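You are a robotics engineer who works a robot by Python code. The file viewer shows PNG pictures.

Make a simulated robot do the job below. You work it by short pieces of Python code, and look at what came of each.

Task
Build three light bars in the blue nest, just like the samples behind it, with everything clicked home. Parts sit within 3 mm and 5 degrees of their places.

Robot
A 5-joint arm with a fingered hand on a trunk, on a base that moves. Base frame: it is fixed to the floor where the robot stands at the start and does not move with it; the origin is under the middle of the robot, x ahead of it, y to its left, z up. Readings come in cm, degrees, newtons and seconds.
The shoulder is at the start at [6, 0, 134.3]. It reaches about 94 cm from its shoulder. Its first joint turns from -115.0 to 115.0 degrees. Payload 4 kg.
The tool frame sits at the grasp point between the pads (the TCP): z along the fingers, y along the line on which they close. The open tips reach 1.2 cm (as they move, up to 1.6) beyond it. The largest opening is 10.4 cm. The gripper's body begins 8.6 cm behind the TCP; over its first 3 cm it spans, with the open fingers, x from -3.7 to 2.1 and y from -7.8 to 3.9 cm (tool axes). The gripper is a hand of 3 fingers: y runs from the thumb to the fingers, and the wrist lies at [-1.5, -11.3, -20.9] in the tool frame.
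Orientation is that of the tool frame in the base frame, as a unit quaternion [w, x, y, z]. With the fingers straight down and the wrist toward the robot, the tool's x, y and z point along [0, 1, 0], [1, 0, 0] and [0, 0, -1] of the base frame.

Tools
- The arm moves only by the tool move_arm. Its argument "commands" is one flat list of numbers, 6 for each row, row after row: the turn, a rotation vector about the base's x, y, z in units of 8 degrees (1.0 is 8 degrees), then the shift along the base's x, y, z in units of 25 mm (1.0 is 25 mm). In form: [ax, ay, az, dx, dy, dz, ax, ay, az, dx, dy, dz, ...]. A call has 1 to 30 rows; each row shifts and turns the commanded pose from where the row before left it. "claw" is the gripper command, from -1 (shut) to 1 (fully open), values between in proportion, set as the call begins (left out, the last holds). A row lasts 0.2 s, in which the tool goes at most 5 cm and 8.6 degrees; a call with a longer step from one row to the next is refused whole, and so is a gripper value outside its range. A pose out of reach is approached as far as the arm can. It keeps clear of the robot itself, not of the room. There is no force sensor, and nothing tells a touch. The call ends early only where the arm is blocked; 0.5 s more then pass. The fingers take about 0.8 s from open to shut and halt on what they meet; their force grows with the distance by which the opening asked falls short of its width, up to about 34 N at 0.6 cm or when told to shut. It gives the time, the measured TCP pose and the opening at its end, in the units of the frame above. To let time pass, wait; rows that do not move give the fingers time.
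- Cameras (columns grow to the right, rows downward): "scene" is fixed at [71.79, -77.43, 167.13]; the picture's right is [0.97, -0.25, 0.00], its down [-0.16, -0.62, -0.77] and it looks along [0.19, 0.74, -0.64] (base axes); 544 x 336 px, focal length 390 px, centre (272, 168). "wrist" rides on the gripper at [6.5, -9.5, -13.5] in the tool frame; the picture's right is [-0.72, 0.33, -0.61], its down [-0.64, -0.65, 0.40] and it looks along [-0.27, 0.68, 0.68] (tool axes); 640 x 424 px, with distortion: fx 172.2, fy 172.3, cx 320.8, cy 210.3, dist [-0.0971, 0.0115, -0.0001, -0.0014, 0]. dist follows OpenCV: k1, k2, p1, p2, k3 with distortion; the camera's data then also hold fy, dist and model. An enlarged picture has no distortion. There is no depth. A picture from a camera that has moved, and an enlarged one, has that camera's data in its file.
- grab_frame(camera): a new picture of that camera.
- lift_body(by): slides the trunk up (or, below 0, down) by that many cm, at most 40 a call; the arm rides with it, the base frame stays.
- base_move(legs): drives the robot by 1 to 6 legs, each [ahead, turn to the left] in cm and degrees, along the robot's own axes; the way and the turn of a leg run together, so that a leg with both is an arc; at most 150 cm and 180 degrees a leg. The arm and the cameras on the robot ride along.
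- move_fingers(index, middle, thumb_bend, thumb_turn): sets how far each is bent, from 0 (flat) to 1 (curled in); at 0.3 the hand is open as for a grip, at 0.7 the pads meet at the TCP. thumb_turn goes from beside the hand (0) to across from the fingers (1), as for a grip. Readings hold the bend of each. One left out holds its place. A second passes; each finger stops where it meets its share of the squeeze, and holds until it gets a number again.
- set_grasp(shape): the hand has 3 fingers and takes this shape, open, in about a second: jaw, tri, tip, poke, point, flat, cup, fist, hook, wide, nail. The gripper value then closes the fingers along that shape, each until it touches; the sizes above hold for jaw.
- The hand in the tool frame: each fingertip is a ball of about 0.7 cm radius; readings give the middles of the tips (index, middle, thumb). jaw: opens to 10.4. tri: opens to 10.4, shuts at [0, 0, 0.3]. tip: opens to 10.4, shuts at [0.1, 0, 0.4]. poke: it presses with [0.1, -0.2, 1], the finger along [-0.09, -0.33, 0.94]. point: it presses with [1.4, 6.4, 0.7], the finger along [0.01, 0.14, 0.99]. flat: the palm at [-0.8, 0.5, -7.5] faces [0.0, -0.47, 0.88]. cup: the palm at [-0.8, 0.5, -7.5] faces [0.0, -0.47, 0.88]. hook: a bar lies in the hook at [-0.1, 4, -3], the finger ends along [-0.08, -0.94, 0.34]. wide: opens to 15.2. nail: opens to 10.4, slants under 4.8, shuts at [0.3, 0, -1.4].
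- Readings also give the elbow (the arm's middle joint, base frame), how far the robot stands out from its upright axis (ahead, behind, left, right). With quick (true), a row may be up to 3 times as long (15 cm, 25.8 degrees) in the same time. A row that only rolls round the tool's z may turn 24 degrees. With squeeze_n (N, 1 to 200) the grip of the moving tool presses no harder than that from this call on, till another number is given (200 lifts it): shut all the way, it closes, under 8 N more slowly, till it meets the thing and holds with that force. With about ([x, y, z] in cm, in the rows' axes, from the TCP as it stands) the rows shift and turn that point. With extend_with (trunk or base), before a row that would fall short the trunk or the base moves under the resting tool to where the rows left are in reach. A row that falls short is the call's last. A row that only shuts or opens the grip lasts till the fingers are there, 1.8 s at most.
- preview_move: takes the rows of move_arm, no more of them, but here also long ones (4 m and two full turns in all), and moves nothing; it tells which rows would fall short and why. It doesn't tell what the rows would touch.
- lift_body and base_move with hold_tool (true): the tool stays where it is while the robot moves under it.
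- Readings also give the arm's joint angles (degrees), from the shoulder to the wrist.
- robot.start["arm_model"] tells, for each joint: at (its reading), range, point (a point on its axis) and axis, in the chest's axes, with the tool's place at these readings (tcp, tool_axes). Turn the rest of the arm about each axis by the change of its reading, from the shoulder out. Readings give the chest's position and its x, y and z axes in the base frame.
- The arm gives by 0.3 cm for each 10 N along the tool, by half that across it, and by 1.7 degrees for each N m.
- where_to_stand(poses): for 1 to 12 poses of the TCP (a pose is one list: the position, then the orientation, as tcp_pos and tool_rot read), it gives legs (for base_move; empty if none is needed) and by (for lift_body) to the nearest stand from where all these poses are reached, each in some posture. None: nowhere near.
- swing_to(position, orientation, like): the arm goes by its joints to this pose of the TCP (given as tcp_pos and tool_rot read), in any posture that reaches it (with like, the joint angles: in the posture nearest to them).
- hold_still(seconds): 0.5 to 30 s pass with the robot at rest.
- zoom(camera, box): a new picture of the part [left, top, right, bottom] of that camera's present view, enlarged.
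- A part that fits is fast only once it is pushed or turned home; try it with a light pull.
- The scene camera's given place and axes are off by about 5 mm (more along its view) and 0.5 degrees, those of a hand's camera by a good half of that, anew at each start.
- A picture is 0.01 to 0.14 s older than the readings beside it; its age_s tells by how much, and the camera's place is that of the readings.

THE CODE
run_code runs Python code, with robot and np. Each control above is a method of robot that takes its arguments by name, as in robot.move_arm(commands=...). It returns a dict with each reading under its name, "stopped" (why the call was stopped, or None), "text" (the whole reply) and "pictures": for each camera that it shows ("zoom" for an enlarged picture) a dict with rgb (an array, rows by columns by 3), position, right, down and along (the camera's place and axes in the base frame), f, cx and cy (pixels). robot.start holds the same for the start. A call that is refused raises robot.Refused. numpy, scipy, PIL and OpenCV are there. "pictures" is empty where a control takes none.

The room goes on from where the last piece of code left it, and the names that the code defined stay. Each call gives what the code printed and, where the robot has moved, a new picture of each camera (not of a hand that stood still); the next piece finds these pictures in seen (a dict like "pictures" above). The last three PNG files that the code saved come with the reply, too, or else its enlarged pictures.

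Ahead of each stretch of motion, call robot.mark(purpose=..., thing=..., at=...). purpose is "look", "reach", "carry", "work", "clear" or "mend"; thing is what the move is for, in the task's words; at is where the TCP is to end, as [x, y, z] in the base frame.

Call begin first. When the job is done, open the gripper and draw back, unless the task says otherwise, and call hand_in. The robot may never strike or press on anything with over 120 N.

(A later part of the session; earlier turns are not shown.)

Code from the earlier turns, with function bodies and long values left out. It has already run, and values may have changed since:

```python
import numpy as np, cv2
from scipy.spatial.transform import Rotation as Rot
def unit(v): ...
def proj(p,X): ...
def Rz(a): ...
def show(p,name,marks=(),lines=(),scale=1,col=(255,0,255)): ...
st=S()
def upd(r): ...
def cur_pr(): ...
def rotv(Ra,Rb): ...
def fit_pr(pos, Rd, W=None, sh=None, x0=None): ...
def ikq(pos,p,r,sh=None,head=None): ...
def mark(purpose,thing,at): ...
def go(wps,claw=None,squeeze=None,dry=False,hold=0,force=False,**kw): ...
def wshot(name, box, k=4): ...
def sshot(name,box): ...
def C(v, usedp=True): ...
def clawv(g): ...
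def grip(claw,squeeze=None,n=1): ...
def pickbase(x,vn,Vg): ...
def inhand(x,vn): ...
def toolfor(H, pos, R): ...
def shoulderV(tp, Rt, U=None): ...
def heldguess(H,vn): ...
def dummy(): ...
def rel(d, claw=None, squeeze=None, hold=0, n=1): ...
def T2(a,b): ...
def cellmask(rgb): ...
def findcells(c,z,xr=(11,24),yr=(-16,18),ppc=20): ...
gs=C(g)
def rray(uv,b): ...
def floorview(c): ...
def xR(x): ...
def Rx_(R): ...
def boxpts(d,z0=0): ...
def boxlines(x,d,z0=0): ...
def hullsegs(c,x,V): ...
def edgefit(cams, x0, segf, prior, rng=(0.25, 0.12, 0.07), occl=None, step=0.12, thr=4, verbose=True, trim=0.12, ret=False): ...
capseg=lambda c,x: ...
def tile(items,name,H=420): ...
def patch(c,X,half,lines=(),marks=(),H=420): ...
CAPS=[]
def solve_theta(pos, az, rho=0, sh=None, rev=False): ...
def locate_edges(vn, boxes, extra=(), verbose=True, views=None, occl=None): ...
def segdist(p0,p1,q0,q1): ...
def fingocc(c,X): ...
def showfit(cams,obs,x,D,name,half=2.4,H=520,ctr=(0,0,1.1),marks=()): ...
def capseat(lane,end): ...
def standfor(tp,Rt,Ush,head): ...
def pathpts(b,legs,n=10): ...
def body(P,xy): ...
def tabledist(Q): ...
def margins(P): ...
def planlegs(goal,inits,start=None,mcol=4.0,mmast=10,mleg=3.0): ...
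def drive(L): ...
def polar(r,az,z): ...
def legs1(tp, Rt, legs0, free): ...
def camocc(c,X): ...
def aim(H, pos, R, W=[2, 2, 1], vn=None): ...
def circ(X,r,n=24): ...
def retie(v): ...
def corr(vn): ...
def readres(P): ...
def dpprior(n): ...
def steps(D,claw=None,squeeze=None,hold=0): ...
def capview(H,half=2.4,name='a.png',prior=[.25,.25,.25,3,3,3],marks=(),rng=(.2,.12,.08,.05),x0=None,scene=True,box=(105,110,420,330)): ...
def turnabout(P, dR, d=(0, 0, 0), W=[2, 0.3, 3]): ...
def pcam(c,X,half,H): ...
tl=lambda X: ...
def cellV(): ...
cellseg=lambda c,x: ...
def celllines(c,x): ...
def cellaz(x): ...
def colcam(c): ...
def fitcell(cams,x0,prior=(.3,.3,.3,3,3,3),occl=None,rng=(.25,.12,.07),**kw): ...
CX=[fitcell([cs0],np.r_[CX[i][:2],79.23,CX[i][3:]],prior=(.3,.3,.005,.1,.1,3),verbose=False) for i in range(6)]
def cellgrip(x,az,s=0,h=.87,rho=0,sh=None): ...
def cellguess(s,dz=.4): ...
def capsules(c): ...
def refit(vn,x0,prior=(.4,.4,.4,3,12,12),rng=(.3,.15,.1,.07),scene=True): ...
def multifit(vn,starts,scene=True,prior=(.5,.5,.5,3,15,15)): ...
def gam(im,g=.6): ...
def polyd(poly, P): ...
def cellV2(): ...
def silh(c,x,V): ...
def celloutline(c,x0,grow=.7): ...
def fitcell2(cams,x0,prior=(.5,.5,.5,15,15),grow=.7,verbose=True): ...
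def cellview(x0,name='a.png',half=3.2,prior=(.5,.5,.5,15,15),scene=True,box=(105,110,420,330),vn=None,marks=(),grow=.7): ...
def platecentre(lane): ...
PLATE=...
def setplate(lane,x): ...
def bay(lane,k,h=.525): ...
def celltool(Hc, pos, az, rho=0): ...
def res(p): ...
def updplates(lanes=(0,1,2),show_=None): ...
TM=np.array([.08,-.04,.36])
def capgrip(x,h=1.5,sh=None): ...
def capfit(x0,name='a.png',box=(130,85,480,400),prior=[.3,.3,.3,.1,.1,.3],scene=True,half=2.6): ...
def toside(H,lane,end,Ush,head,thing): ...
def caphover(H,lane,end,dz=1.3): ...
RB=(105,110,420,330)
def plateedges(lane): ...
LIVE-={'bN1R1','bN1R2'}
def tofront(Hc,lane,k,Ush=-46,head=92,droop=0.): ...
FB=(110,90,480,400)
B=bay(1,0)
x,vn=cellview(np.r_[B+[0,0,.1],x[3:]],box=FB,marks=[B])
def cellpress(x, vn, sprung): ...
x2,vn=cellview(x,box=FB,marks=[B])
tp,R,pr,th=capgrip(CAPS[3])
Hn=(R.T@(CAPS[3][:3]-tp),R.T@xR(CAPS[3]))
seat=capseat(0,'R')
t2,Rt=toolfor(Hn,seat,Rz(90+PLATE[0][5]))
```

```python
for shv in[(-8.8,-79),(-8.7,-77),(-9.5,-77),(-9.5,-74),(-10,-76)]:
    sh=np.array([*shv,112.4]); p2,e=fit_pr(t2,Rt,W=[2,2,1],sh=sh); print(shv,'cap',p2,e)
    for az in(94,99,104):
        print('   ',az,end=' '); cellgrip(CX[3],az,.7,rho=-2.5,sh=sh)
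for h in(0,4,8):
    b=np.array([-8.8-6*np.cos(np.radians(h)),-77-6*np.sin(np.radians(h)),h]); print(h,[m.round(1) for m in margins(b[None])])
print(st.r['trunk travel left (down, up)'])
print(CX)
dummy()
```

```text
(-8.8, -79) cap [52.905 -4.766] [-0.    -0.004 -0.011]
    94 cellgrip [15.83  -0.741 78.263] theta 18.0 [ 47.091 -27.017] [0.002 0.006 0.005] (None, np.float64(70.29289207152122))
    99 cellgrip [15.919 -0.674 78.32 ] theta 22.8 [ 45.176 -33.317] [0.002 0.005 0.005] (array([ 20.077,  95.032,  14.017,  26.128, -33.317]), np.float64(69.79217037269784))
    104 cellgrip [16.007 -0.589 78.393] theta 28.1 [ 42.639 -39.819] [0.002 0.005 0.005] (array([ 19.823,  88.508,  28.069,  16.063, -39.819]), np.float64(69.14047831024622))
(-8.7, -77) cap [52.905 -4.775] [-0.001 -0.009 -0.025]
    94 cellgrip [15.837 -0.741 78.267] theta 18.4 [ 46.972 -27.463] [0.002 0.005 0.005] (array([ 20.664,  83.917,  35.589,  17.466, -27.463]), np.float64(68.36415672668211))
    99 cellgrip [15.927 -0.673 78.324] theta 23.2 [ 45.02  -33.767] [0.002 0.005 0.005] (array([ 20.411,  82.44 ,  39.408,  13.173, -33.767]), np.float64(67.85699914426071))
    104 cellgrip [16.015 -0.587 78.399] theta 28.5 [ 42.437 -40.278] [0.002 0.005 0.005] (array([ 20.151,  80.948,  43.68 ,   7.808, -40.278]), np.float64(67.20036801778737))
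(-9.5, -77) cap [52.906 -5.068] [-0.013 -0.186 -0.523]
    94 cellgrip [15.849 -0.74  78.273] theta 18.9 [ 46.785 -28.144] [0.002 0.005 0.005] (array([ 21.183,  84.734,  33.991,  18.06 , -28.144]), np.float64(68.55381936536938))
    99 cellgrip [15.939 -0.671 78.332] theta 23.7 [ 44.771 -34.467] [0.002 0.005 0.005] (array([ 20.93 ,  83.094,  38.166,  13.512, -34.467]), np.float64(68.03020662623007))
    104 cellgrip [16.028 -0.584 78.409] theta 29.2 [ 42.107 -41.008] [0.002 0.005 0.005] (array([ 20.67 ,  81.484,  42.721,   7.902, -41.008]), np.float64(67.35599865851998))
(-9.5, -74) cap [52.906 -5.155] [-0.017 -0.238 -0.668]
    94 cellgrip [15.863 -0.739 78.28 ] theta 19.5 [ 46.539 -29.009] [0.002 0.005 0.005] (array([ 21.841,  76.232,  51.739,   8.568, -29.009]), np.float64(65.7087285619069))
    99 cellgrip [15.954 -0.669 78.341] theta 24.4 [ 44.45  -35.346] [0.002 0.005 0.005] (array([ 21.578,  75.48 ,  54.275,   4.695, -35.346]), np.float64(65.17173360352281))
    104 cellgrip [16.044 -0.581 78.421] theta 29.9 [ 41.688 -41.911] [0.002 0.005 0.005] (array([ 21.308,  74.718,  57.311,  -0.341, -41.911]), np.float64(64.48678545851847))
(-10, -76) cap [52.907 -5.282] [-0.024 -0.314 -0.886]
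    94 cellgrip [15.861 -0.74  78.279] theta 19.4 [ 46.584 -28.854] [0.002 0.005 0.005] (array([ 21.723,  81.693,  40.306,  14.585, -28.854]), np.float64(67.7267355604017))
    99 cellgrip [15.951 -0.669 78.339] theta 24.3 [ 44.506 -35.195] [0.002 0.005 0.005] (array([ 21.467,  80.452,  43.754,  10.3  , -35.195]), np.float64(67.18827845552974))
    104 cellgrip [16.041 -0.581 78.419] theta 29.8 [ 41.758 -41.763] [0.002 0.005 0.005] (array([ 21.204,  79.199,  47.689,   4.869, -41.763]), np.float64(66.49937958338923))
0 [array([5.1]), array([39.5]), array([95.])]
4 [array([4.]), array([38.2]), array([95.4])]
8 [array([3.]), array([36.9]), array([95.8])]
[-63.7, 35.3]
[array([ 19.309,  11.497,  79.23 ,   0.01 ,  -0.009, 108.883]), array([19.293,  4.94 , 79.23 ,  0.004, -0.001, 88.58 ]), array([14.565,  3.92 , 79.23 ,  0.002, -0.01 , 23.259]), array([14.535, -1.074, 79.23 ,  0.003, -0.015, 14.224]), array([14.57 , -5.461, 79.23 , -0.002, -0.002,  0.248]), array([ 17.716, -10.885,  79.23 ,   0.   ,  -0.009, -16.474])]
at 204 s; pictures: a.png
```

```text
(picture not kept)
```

```python
def gocap(i,thing,via):
    tp,R,pr,th=capgrip(CAPS[i]); print('cap grip',tp,pr,th)
    mark('reach',thing,tp)
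    go(via+[(tp+[-2.5,0,6],*pr)],v=4.5,blend=3,acc=1.4)
    if st.r['shape']!='tip': upd(robot.set_grasp(shape='tip'))
    go([(tp+[-.3,0,3.6],*pr),(tp+[0,0,2.3],*pr,1.5)],claw=clawv(2.4),squeeze=34,v=2.5,hold=1)
    return tp,R,pr
mark('clear','cell',st.p+[0,0,4])
steps([(0,0,.55),(0,0,.55)])
tp,R,pr=gocap(3,'black end cap',[(st.p+[1,-.2,4],53,-3)])
SKIP=['c0','n2']
updplates()
x,vn=capfit(CAPS[3].copy(),prior=[.2,.2,.05,.1,.1,1.5]); print(x-CAPS[3],corr(vn))
```

```text
steps: tcp [-0.282 -0.749 79.74 ] moved [-0.033 -0.014 -0.05 ] asked [0.  0.  1.1] gap 0.01 None t 204.2
cap grip [23.426 -3.939 81.264] [52.894 -5.006] 3.012200995560111
go 8 rows: tcp [20.809 -4.004 87.23 ] err [-0.118 -0.065 -0.034] [ 0.144 -0.124 -0.061] gap 0.01 stop None
["joints allow a turn about the tool's z of: [0.0, 0.0]"]
go 3 rows: tcp [23.596 -4.039 83.57 ] err [ 0.169 -0.1    0.006] [-0.148  0.241  0.193] gap 3.41 stop None
["joints allow a turn about the tool's z of: [0.0, 0.0]"]
plate 0 5 pose [-6.324 -1.217 79.523  0.001 -0.     0.33 ] sd [0.011 0.012 0.003 0.01  0.02  0.038] rms 0.11
   shift [ 0.    -0.     0.     0.     0.     0.006]
plate 1 3 pose [-0.57  -1.179 79.532  0.     0.     0.272] sd [0.039 0.018 0.003 0.01  0.02  0.138] rms 0.16
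   shift [ 0.017  0.095  0.     0.     0.    -0.013]
plate 2 3 pose [ 5.257 -1.142 79.53   0.    -0.     0.204] sd [0.04  0.019 0.003 0.01  0.02  0.138] rms 0.1
   shift [-0.001  0.     0.     0.     0.    -0.006]
locate w69 2 pts dp [ 0.031 -0.066  0.001  0.01   0.037  0.021] sd [0.028 0.012 0.04 ] rms 0.51
fit [23.492 -3.819 79.321 -0.     0.037  0.315] d [ 0.105  0.059 -0.079  0.001  0.037  0.103] n [102, 107] inl 1.00
euler [ 0.315  0.037 -0.   ] tips in cap axes [[2.18, -0.14, 3.86], [-2.62, -0.11, 3.98]] gap 3.41 in hand [ 0.341 -0.021  4.299]
[ 0.105  0.059 -0.079  0.001  0.037  0.103] [-0.067  0.113  0.062]
at 209 s; pictures: scene, wrist, a.png
```

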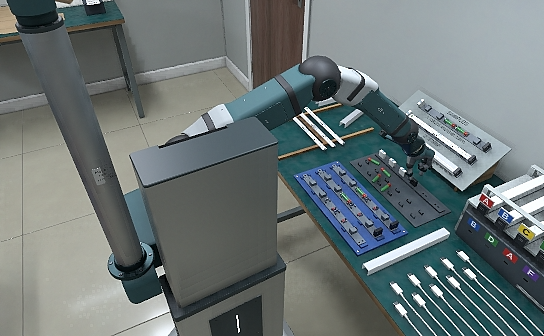

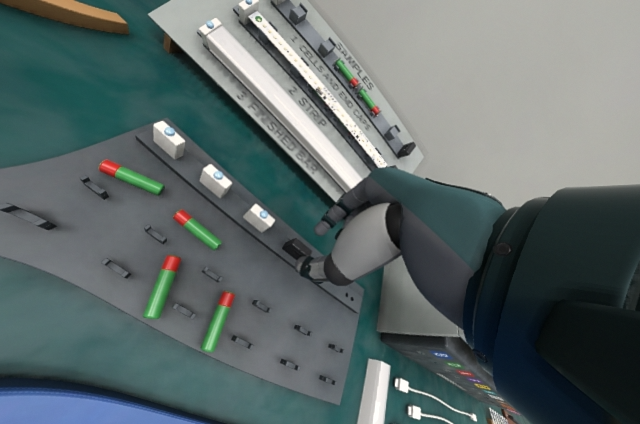

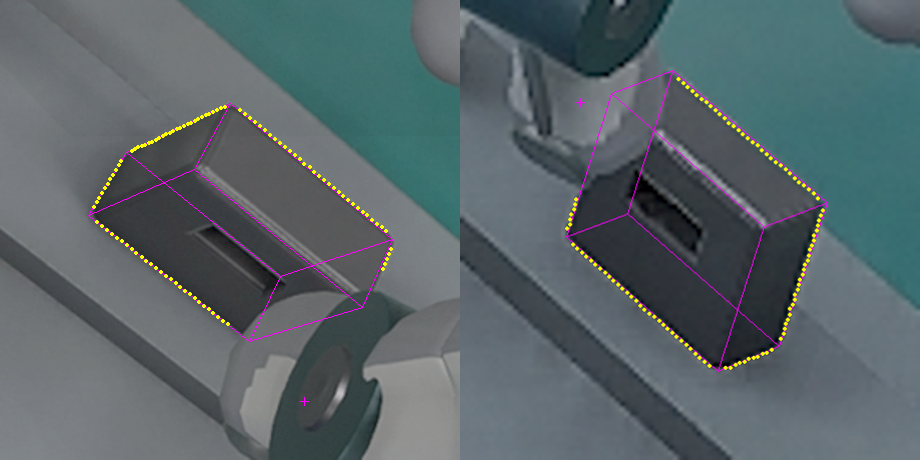

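```python
def takecap(x,vn,thing):
    tp,R,pr,th=capgrip(x); d=tp-C(vn)['tp']; print('d',d)
    steps([(d[0]*.6,d[1]*.6,d[2]*.35),(d[0]*.4,d[1]*.4,d[2]*.35),(0,0,d[2]*.2),(0,0,d[2]*.1)])
    grip(-1,10)
    mark('carry',thing,st.p+[0,0,3.5])
    steps([(0,0,.4),(0,0,.7),(0,0,1.2),(0,0,1.2)])
    Hn=(R.T@(x[:3]-tp),R.T@xR(x))
    x1,vn=capfit(lambda v: heldguess(Hn,v),prior=[.3,.3,.3,3,3,3]); H=inhand(x1,vn); print('H',H[0],'turn from nominal',rotv(H[1],Hn[1])); return H,vn
H,vn=takecap(x,vn,'black end cap')
```

```text
d [ 0.003  0.046 -2.448]
steps: tcp [23.435 -3.977 81.06 ] moved [-0.161  0.063 -2.51 ] asked [ 0.003  0.046 -2.448] gap 2.36 None t 210.1
grip: tcp [23.454 -3.981 81.03 ] gap 0.65 tips [[0.13, 0.96, 0.45], [-1.0, -0.34, -5.12], [-0.03, -0.9, 0.22]] None t 211.6
steps: tcp [23.376 -3.812 84.74 ] moved [-0.079  0.169  3.71 ] asked [0.  0.  3.5] gap 0.53 None t 213.0
locate w70 2 pts dp [ 0.065 -0.01   0.072 -0.044  0.046 -0.02 ] sd [0.028 0.012 0.041] rms 0.19
fit [23.365 -3.783 82.873  0.143  1.66   1.451] d [ 0.05  -0.013  0.031  0.101  1.363  1.052] n [65, 67] inl 0.98
euler [1.453 1.658 0.164] tips in cap axes [[0.92, 0.04, 1.4], [-0.95, -0.07, 1.59]] gap 0.53 in hand [0.145 0.009 1.827]
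H [0.145 0.009 1.827] turn from nominal [ 1.305  0.106 -1.122]
at 213 s; pictures: scene, wrist, a.png
```

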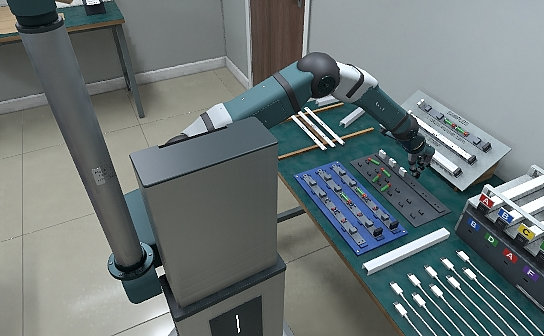

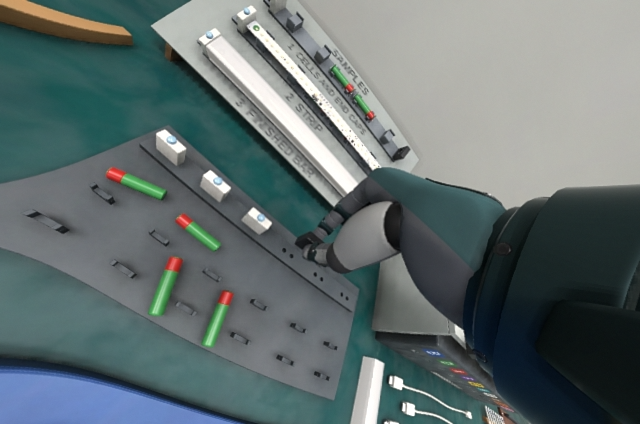

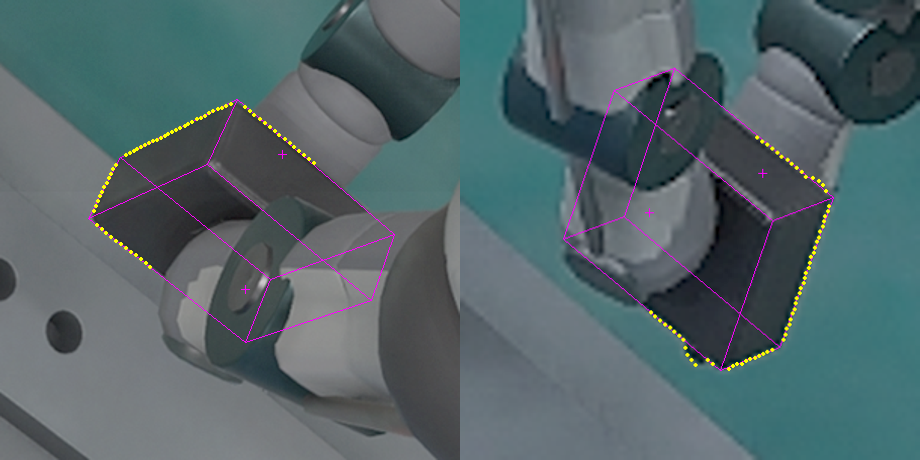

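```python
def plan_side(H,lane,end,shv,head,mcol=4.3):
    seat=capseat(lane,end); tp,Rt=toolfor(H,seat,Rz(90+PLATE[lane][5])); sh=np.array([*shv,st.sh[2]]); h=np.radians(head); b=np.array([shv[0]-6*np.cos(h),shv[1]-6*np.sin(h),head])
    pr,e=fit_pr(tp,Rt,W=[2,2,1],sh=sh); q,D=ikq(tp,*pr,sh=sh,head=head); print('exact V',shoulderV(tp,Rt,shv[0]),'pr',pr,'err',e,'q',q,D)
    dv=b[1]-st.base[1]
    L=planlegs(b,[[(dv*.4,27),(dv*.75,-41),(25,head-76)],[(dv*.2,35),(dv*.9,-10),(18,head-115)],[(dv*1.15,10),(35,head-100)]],mcol=mcol,mmast=9)
    return seat,tp,pr,q,L
seat,tp,pr,q,L=plan_side(H,0,'R',(-9.6,-75.5),5)
print(pathpts(st.base,L,2))
dummy()
```

```text
exact V -71.7075246822888 pr [51.489 -4.936] err [0.006 0.073 0.215] q [-80.553  48.911 103.787 -11.209  -4.936] 48.723729705774765
legs [[-52.61, 18.05], [-34.11, -51.0], [28.3, -55.18]] cost 8.1 margins [np.float64(4.3), np.float64(8.7), np.float64(35.7)]
[[-47.059  -6.56   93.13 ]
 [-43.565 -32.604 102.155]
 [-36.028 -57.778 111.18 ]
 [-33.548 -74.51   85.68 ]
 [-38.513 -90.679  60.18 ]
 [-28.846 -80.533  32.59 ]
 [-15.58  -76.018   5.   ]]
at 213 s; pictures: a.png
```

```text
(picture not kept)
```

```python
def carry_side(tp,pr,q,L,thing):
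    mark('carry',thing,tp)
    a0=np.degrees(np.arctan2(*(st.p-st.sh)[1::-1]))
    go([(polar(60,a0+18,90),*pr),(polar(46,60,90),*pr),(polar(46,st.base[2]-q[0]+2,89),*pr)],cyl=True,v=4.8,w=8.3,blend=8)
    drive(L)
carry_side(tp,pr,q,L,'black end cap')
SKIP=['n2','n1','bN2L2','bN0T','bN1T','bN2T','g0','g1','g2','bN0L1','bN0L2','bN1L1','bN1L2','bN2L1']
caphover(H,0,'R')
x,vn=capfit(lambda v: heldguess(H,v),box=RB,prior=[.15,.15,.15,2,2,2]); seat=capseat(0,'R'); print('x-seat',x[:3]-seat)
```

```text
go 36 rows: tcp [-93.595   3.326  88.8  ] err [-0.219  0.333 -0.2  ] [ 0.284  0.513 -0.173] gap 0.51 stop None
["joints allow a turn about the tool's z of: [0.0, 0.0]"]
drive: base [-16.633 -75.23    5.23 ] err [-1.053  0.788  0.23 ] sh [-10.887 -74.77  112.284] t 229.4 None []
aim [ -6.202 -16.161  82.655] [51.49  -5.419] turn left [-0.022 -0.227 -0.673]
go 6 rows: tcp [ -6.245 -15.988  82.49 ] err [-0.043  0.173 -0.165] [0.164 0.    0.147] gap 0.5 stop None
["joints allow a turn about the tool's z of: [0.0, 0.0]"]
locate w71 3 pts dp [ 0.096  0.096 -0.006 -0.046  0.009 -0.013] sd [0.024 0.026 0.042] rms 0.27
fit [ -6.293 -15.911  80.774  -1.731   1.873  89.535] d [-0.008  0.025 -0.022 -2.489  0.351 -0.231] n [63, 58] inl 0.98
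euler [89.55   2.297  0.082] tips in cap axes [[0.79, 0.08, 1.52], [-1.02, 0.01, 1.54]] gap 0.5 in hand [0.155 0.034 1.849]
x-seat [-0.055  0.196  1.251]
at 231 s; pictures: scene, wrist, a.png
```

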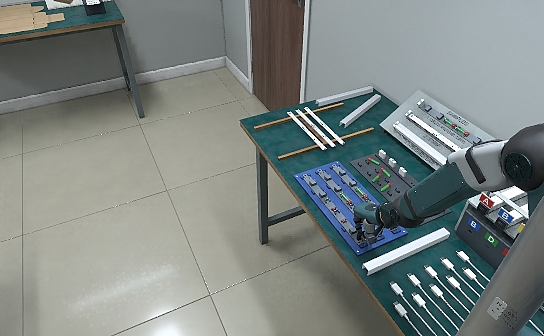

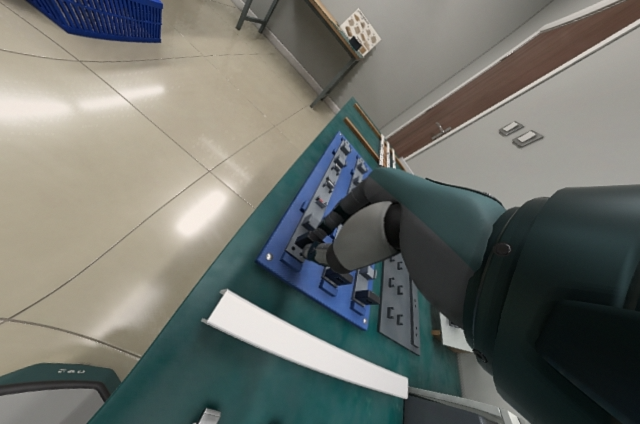

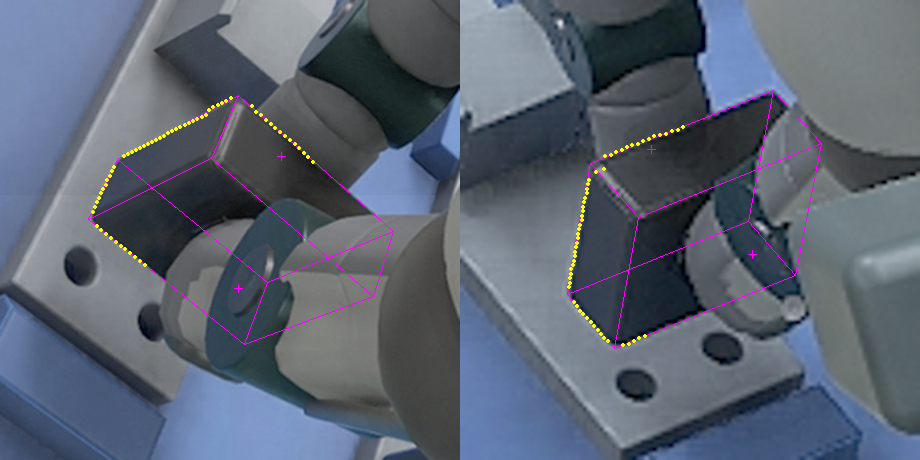

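```python
H1=inhand(x,vn)
# blend the two measurements of the grip
def blendH(Ha,Hb,w=.5):
    return (Ha[0]*(1-w)+Hb[0]*w, Rot.from_rotvec(np.radians(rotv(Hb[1],Ha[1]))*w).as_matrix()@Ha[1])
H=blendH(H,H1,.6)
def capalign(H,vn,lane,end,thing):
    seat=capseat(lane,end); mark('work',thing,st.p+[0,0,-1.2])
    t,pr=aim(H,seat+[0,0,.62],Rz(90+PLATE[lane][5]),vn=vn)
    go([(t,*pr)],v=.5,hold=1)
    x,vn=capfit(lambda v: heldguess(H,v),box=RB,prior=[.15,.15,.15,1.5,1.5,1.5]); print('x-seat',x[:3]-seat); return x,vn
x,vn=capalign(H,vn,0,'R','black end cap')
```

```text
aim [ -6.202 -16.224  81.986] [49.983 -5.461] turn left [-0.018 -0.189 -0.59 ]
go 2 rows: tcp [ -6.296 -16.294  81.93 ] err [-0.098 -0.079  0.082] [-0.307  0.057 -0.031] gap 0.5 stop None
["joints allow a turn about the tool's z of: [0.0, 0.0]"]
locate w72 2 pts dp [ 0.099 -0.055 -0.007 -0.042 -0.064  0.097] sd [0.034 0.029 0.044] rms 0.3
fit [ -6.302 -16.17   80.187  -0.882   1.055  89.537] d [-0.009 -0.002  0.001 -0.938  0.228 -0.053] n [63, 65] inl 0.98
euler [89.542  1.235  0.105] tips in cap axes [[0.8, 0.08, 1.51], [-1.01, 0.0, 1.53]] gap 0.5 in hand [0.16  0.022 1.838]
x-seat [-0.063 -0.063  0.664]
at 232 s; pictures: scene, wrist, a.png
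```

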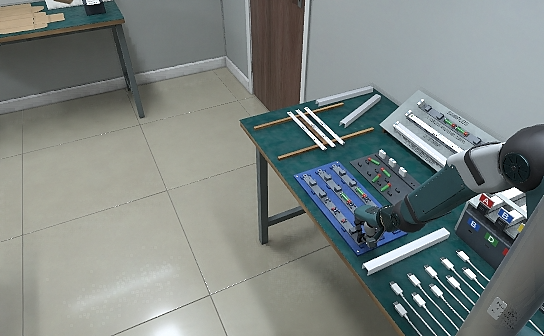

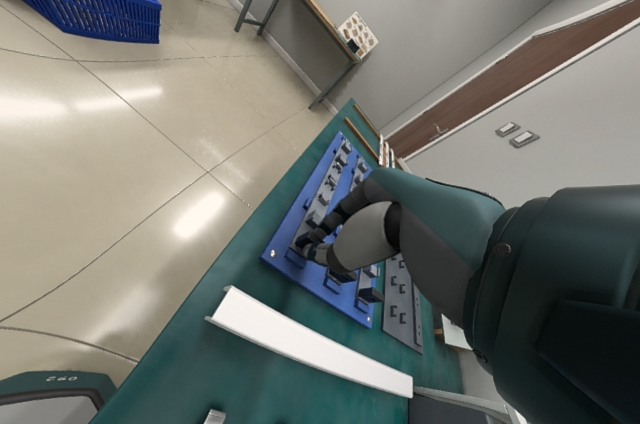

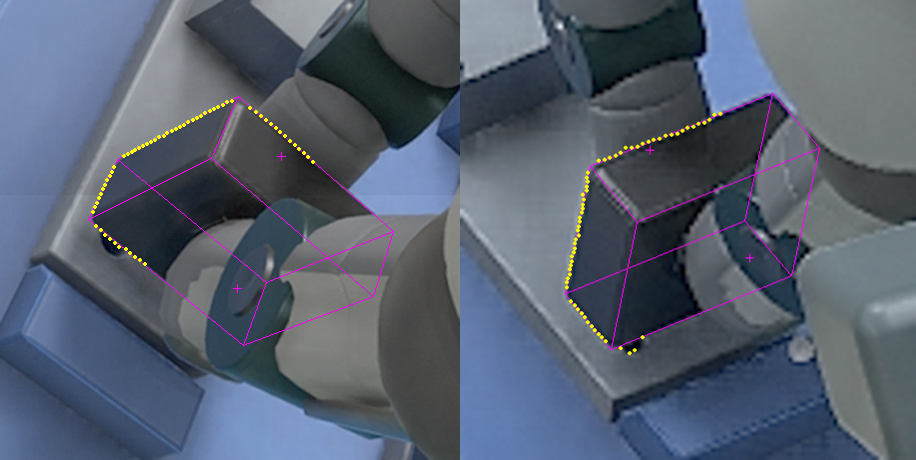

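```python
seat=capseat(0,'R'); d=seat-x[:3]
steps([(d[0],d[1],-.1),(0,0,-.22),(0,0,-.23)],hold=1)
x,vn=capfit(lambda v: heldguess(H,v),box=RB,prior=[.15,.15,.2,1.5,1.5,1.5]); print('x-seat',x[:3]-seat)
```

```text
steps: tcp [ -5.998 -16.435  81.49 ] moved [ 0.298 -0.141 -0.44 ] asked [ 0.063  0.063 -0.55 ] gap 0.5 None t 233.6
locate w73 2 pts dp [-0.026  0.043 -0.093 -0.001  0.036  0.073] sd [0.034 0.029 0.043] rms 0.41
fit [ -6.199 -16.233  79.625   0.651   1.098  88.596] d [-0.062  0.04  -0.022  0.04   1.347 -0.857] n [65, 67] inl 1.00
euler [88.602  0.299  1.114] tips in cap axes [[0.78, 0.07, 1.52], [-1.02, -0.03, 1.57]] gap 0.5 in hand [0.215 0.061 1.86 ]
x-seat [ 0.04  -0.127  0.101]
at 234 s; pictures: scene, wrist, a.png
```

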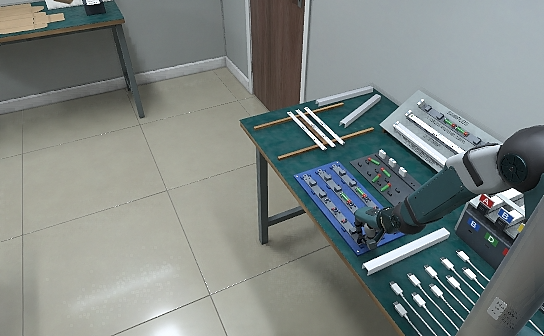

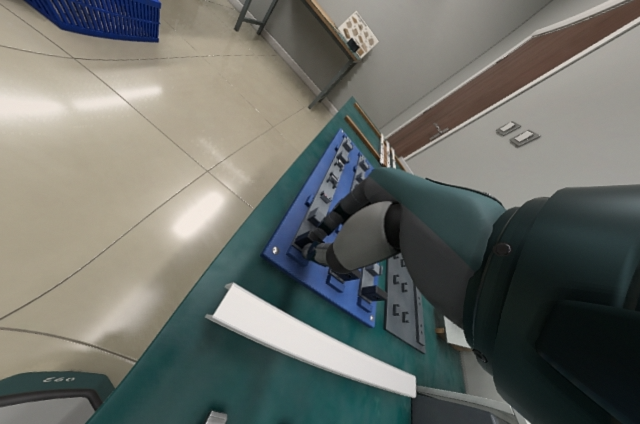

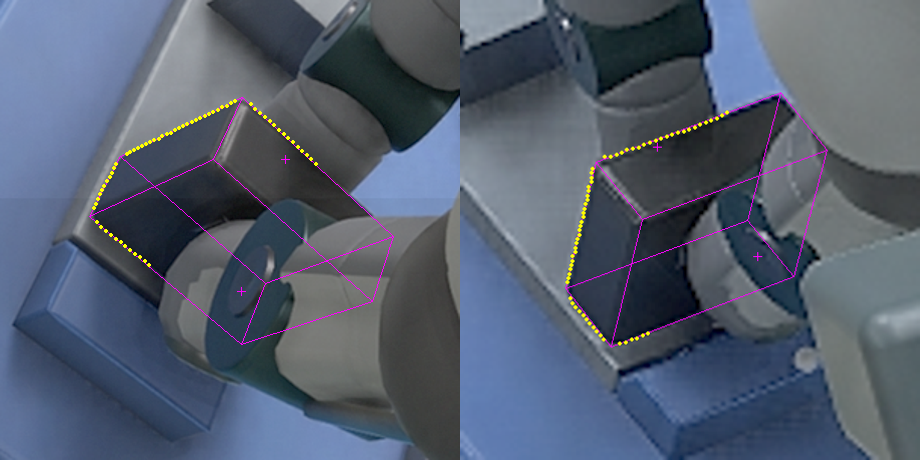

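```python
z0=st.p[2]
steps([(-.04,.07,0),(0,0,-.25),(0,0,-.25),(0,0,-.25),(0,0,-.25),(0,0,-.25)],claw=-1,squeeze=32,hold=2)
print('sprung',1.25-(z0-st.p[2]))
x,vn=capfit(x,box=RB,prior=[.15,.15,.2,1.5,1.5,1.5]); print('x-seat',x[:3]-seat)
```

```text
steps: tcp [ -6.08  -16.337  81.31 ] moved [-0.082  0.098 -0.18 ] asked [-0.04  0.07 -1.25] gap 0.39 None t 235.3
sprung 1.0700000000000074
locate w74 2 pts dp [ 0.084  0.028 -0.045  0.012 -0.028  0.068] sd [0.032 0.029 0.041] rms 0.35
fit [ -6.265 -16.168  79.672  -1.18    1.983  89.252] d [-0.066  0.065  0.047 -1.732 -0.582  0.682] n [64, 66] inl 1.00
euler [89.272  2.02   0.5  ] tips in cap axes [[0.8, 0.04, 1.31], [-0.82, -0.11, 1.37]] gap 0.39 in hand [0.221 0.019 1.655]
x-seat [-0.026 -0.061  0.149]
at 235 s; pictures: scene, wrist, a.png
```

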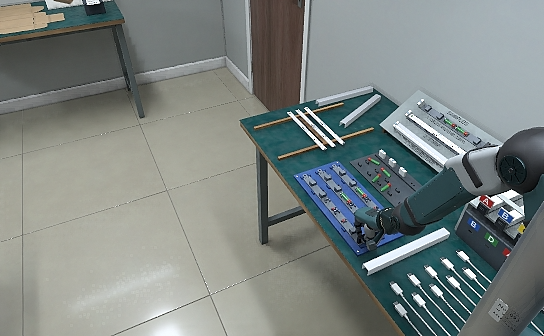

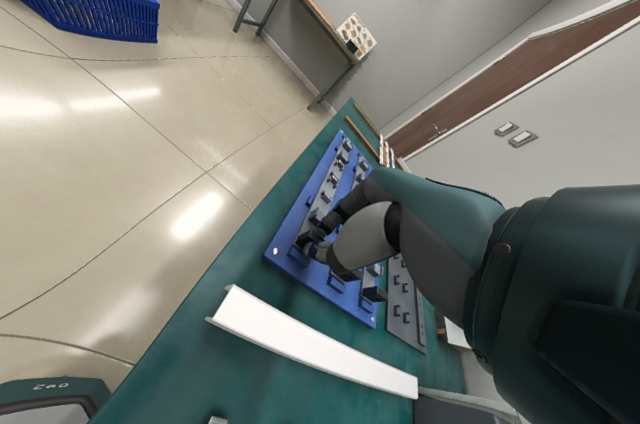

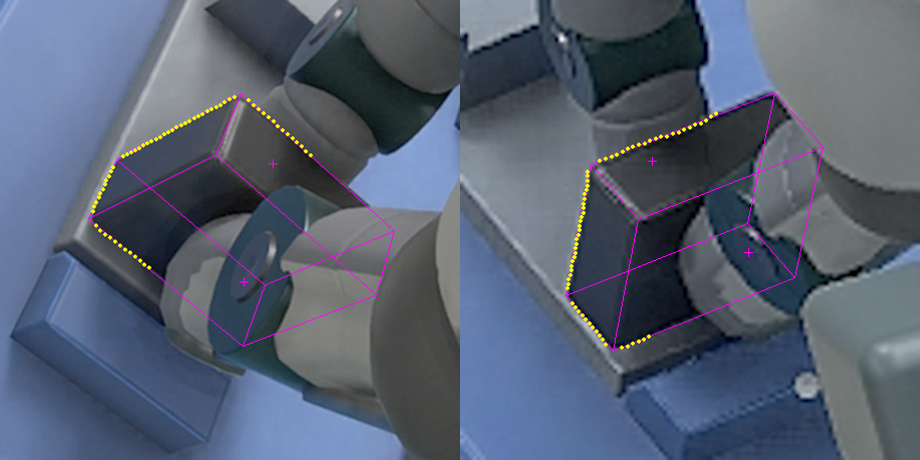

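```python
u,v=proj(C('s'+vn),seat) if False else proj(gs,seat+[5,0,1])
sshot('sx',[int(u)-40,int(v)-26,int(u)+50,int(v)+30]); cs=C('sx')
q=gam(show(cs,None,scale=2.5),.7); q.save('b.png')
c=C(vn+'h'); gam(show(pcam(c,seat+[-.9,0,.2],1.4,800),None),.6).save('c.png'); dummy()
for l in(1,2):
    s_=capseat(l,'R'); cs2=dict(cs); cs2['tp']=c['tp']; cs2['tR']=c['tR']
    xx=edgefit([cs2,C(vn)],np.r_[s_,0,0,90.3],capseg,[.1,.1,.3,.5,.5,.5],occl=camocc,thr=1.5,step=.08,rng=(.2,.12,.08,.05)); print(l,xx[:3]-s_)
```

```text
numpy/_core/fromnumeric.py:3860: RuntimeWarning: Mean of empty slice.
  return _methods._mean(a, axis=axis, dtype=dtype,
numpy/_core/_methods.py:144: RuntimeWarning: invalid value encountered in scalar divide
  ret = ret.dtype.type(ret / rcount)
fit [ -0.499 -16.069  79.532   0.      0.     90.3  ] d [0. 0. 0. 0. 0. 0.] n [] inl nan
1 [0. 0. 0.]
fit [  5.347 -16.065  79.611  -0.065   0.036  90.322] d [ 0.037 -0.033  0.081 -0.064 -0.019  0.022] n [53] inl 0.66
2 [ 0.037 -0.033  0.081]
at 235 s; pictures: b.png, c.png, a.png
```

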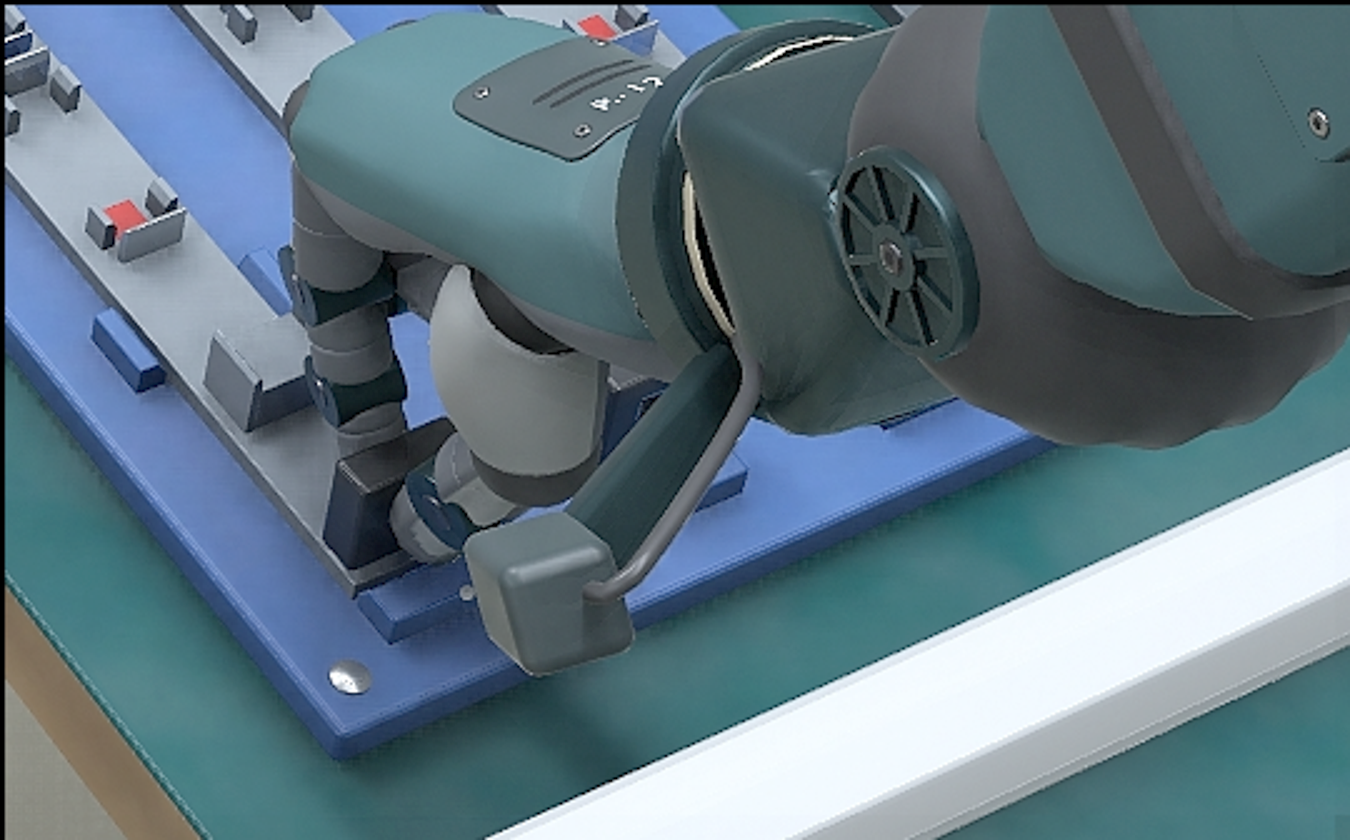

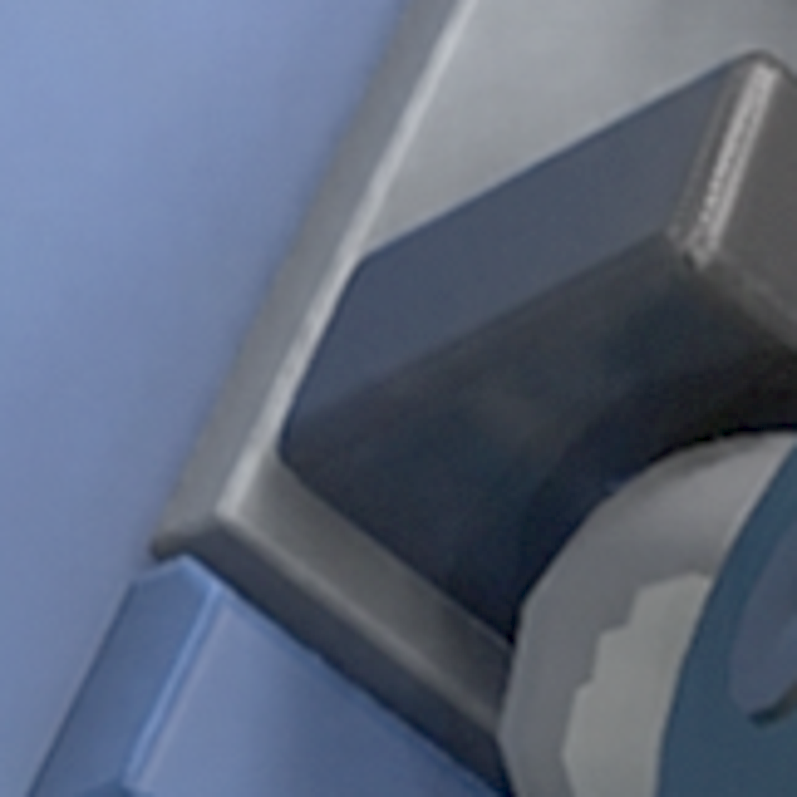

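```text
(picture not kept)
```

```python
def pulltest(sprung,lane,end,vn0,X,up=.22):
    c0=C(vn0+'h')
    steps([(0,0,sprung*.5),(0,0,sprung*.5),(0,0,up)],squeeze=12,claw=-1,hold=1)
    wshot('pt',[255,195,361,285],6); c1=C('pt'); sshot('spt',[int(v_) for v_ in np.r_[proj(gs,X)-[44,27],proj(gs,X)+[44,27]]])
    a=gam(show(pcam(c0,X+[-.5,0,.3],2.0,500),None),.6); q=pcam(c0,X+[-.5,0,.3],2.0,500)
    c1b=dict(c0); c1b['rgb']=c1['rgb']; b=gam(show(pcam(c1b,X+[-.5,0,.3],2.0,500),None),.6)
    s0=gam(show(pcam(C('s'+vn0),X+[-.5,0,.3],2.6,500),None),.6); s1=gam(show(pcam(C('spt'),X+[-.5,0,.3],2.6,500),None),.6)
    tile([a,b],'a.png',500); tile([s0,s1],'b.png',500)
pulltest(1.07,0,'R',vn,seat)
```

```text
steps: tcp [ -6.056 -16.321  81.37 ] moved [0.024 0.016 0.06 ] asked [0.   0.   1.29] gap 0.45 None t 236.6
at 237 s; pictures: scene, wrist, a.png, b.png
```

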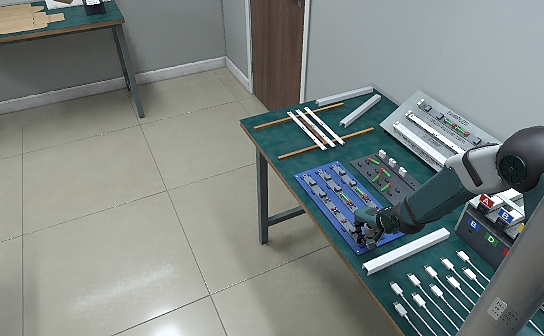

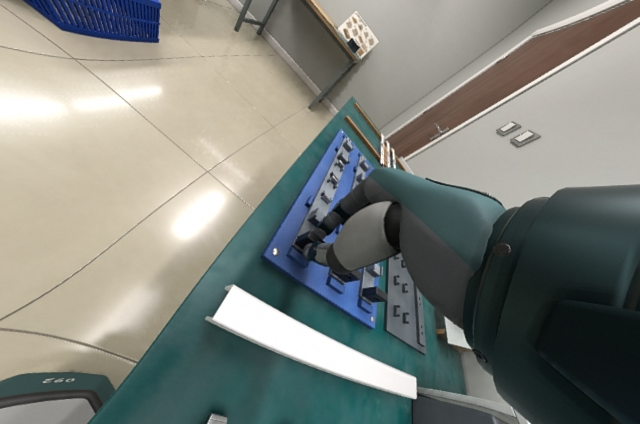

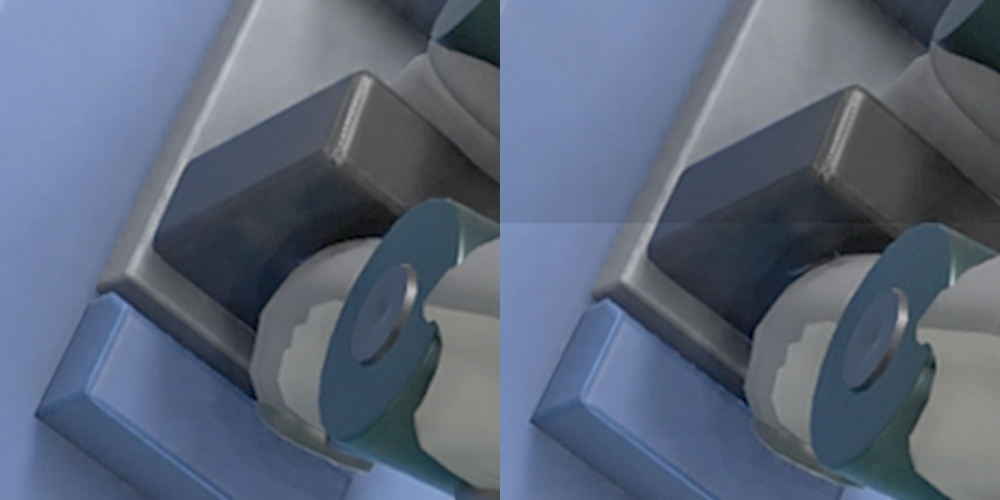

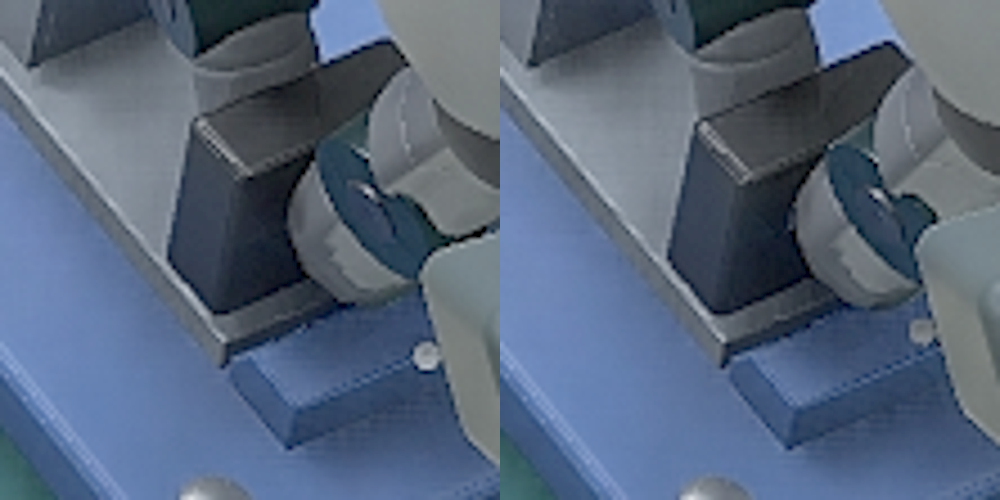

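```python
def pull2(up,vn0,X,name='a.png'):
    c0=C(vn0+'h')
    steps([(0,0,up)],hold=1)
    wshot('pt',[255,195,361,285],6); c1=C('pt'); sshot('spt',[int(v_) for v_ in np.r_[proj(gs,X)-[44,27],proj(gs,X)+[44,27]]])
    a=gam(show(pcam(c0,X+[-.5,0,.3],2.0,500),None),.6)
    c1b=dict(c0); c1b['rgb']=c1['rgb']; b=gam(show(pcam(c1b,X+[-.5,0,.3],2.0,500),None),.6)
    s0=gam(show(pcam(C('s'+vn0),X+[-.5,0,.3],2.6,500),None),.6); s1=gam(show(pcam(C('spt'),X+[-.5,0,.3],2.6,500),None),.6)
    tile([a,b],'a.png',500); tile([s0,s1],'b.png',500)
pull2(.3,vn,seat)
```

```text
steps: tcp [ -6.135 -16.203  81.76 ] moved [-0.079  0.118  0.39 ] asked [0.  0.  0.3] gap 0.49 None t 237.1
at 237 s; pictures: scene, wrist, a.png, b.png
```

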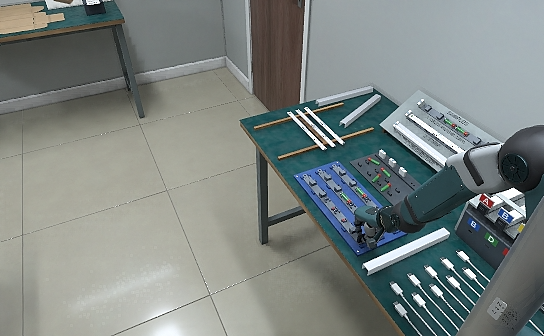

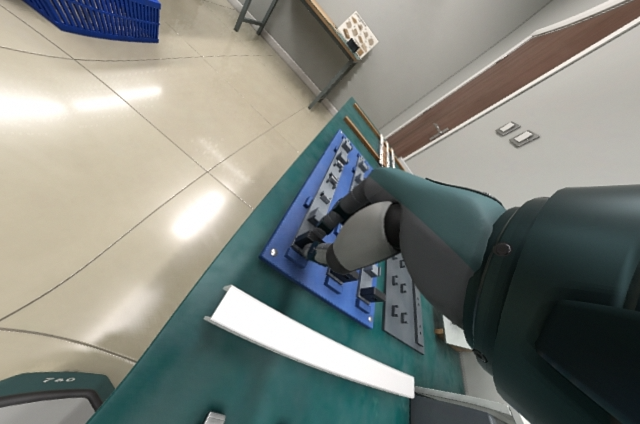

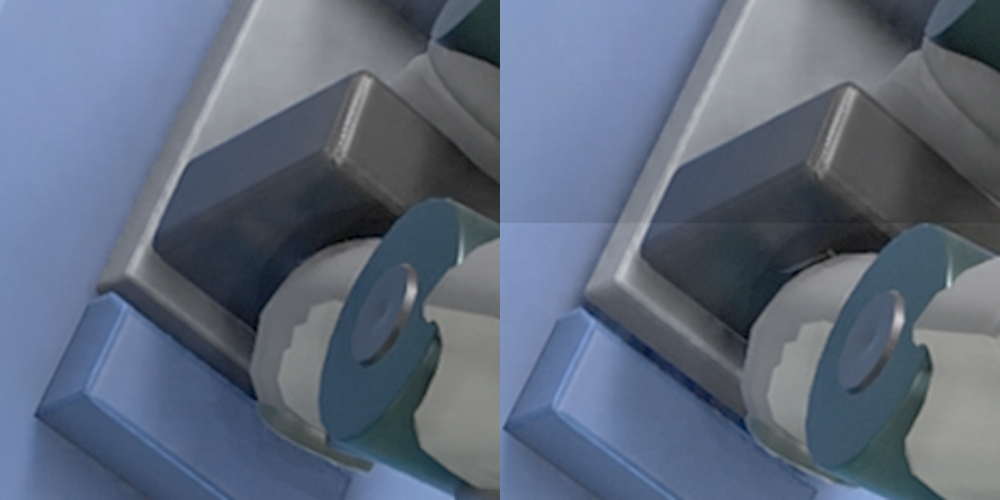

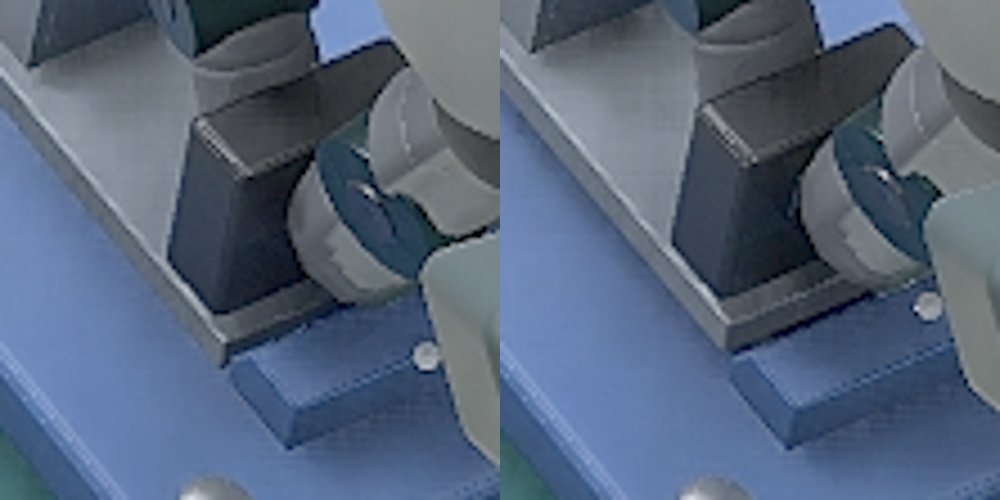

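```python
mark('clear','black end cap',st.p+[0,0,5])
steps([(0,0,-.33)])
steps([(0,0,0)],claw=clawv(2.2),squeeze=20)
for n in('bN0R1','bN0R2'): LIVE.discard(n)
def gocell(i,az,s,via,rho=-2.5):
    tp,R,pr=cellgrip(CX[i],az,s,rho=rho)
    mark('reach','cell',tp)
    back=unit((st.sh-tp)*[1,1,0])
    go(via+[(tp+back*1.5+[0,0,7],*pr)],v=4.2,blend=3,acc=1.3)
    if st.r['shape']!='nail': upd(robot.set_grasp(shape='nail'))
    go([(tp+[0,0,4.0],*pr),(tp+[0,0,1.7],*pr,1.0)],claw=clawv(1.85),squeeze=34,v=1.6,hold=1)
    return tp,R,pr
p_,r_=cur_pr()
tp,R,pr=gocell(3,95,.7,[(st.p+[0,0,3.2],p_,r_,2.0),(st.p+[3,2,6],p_,r_-3)])
updplates()
x,vn=cellview(CX[3].copy(),prior=(.3,.3,.05,5,.5)); print(x-CX[3],st.tips,corr(vn))
```

```text
steps: tcp [ -6.131 -16.286  81.47 ] moved [ 0.004 -0.082 -0.29 ] asked [ 0.    0.   -0.33] gap 0.52 None t 237.8
steps: tcp [ -6.123 -16.247  81.45 ] moved [ 0.008  0.039 -0.02 ] asked [0 0 0] gap 2.34 None t 239.3
cellgrip [15.897 -0.726 78.3  ] theta 21.2 [ 45.874 -31.206] [0.002 0.005 0.005] (array([-65.301,  78.355,  47.673,   9.846, -31.206]), np.float64(66.50236804520725))
go 10 rows: tcp [15.667 -2.225 85.24 ] err [ 0.279 -0.088 -0.06 ] [-0.059 -0.274  0.084] gap 2.35 stop None
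["joints allow a turn about the tool's z of: [0.0, 0.0]"]
go 5 rows: tcp [15.739 -0.689 79.92 ] err [-0.159  0.037 -0.08 ] [-0.024 -0.048 -0.009] gap 2.23 stop None
["joints allow a turn about the tool's z of: [0.0, 0.0]"]
plate 0 3 pose [-6.367 -1.242 79.523 -0.    -0.     0.358] sd [0.039 0.018 0.003 0.01  0.02  0.138] rms 0.17
   shift [-0.043 -0.025  0.     0.     0.     0.028]
plate 1 3 pose [-0.57  -1.179 79.532  0.     0.     0.27 ] sd [0.039 0.018 0.003 0.01  0.02  0.138] rms 0.05
   shift [-0.     0.001  0.     0.     0.    -0.003]
plate 2 3 pose [ 5.256 -1.142 79.53   0.    -0.     0.2  ] sd [0.04  0.019 0.003 0.01  0.02  0.138] rms 0.07
   shift [-0.001 -0.     0.     0.     0.    -0.004]
locate w75 0 pts dp [ 0.203 -0.012  0.039  0.008 -0.044 -0.055] sd [0.06 0.06 0.06] rms None
cellfit [14.321 -1.168 79.218 14.968  0.028] [257, 118] inl 0.64
tips z [81.173 81.075] mid-cell (cell axes) [ 0.481 -0.086  1.905] in hand [ 1.402 -0.41   0.149] [-0.916  0.172  0.362] gap 2.23
[-0.214 -0.094 -0.012  0.001 -0.013  0.744] [[ 0.31  1.45 -1.44]
 [-0.88 -0.39 -4.67]
 [ 0.21 -2.11 -1.46]] [-0.203  0.012 -0.039]
at 244 s; pictures: scene, wrist, a.png
```

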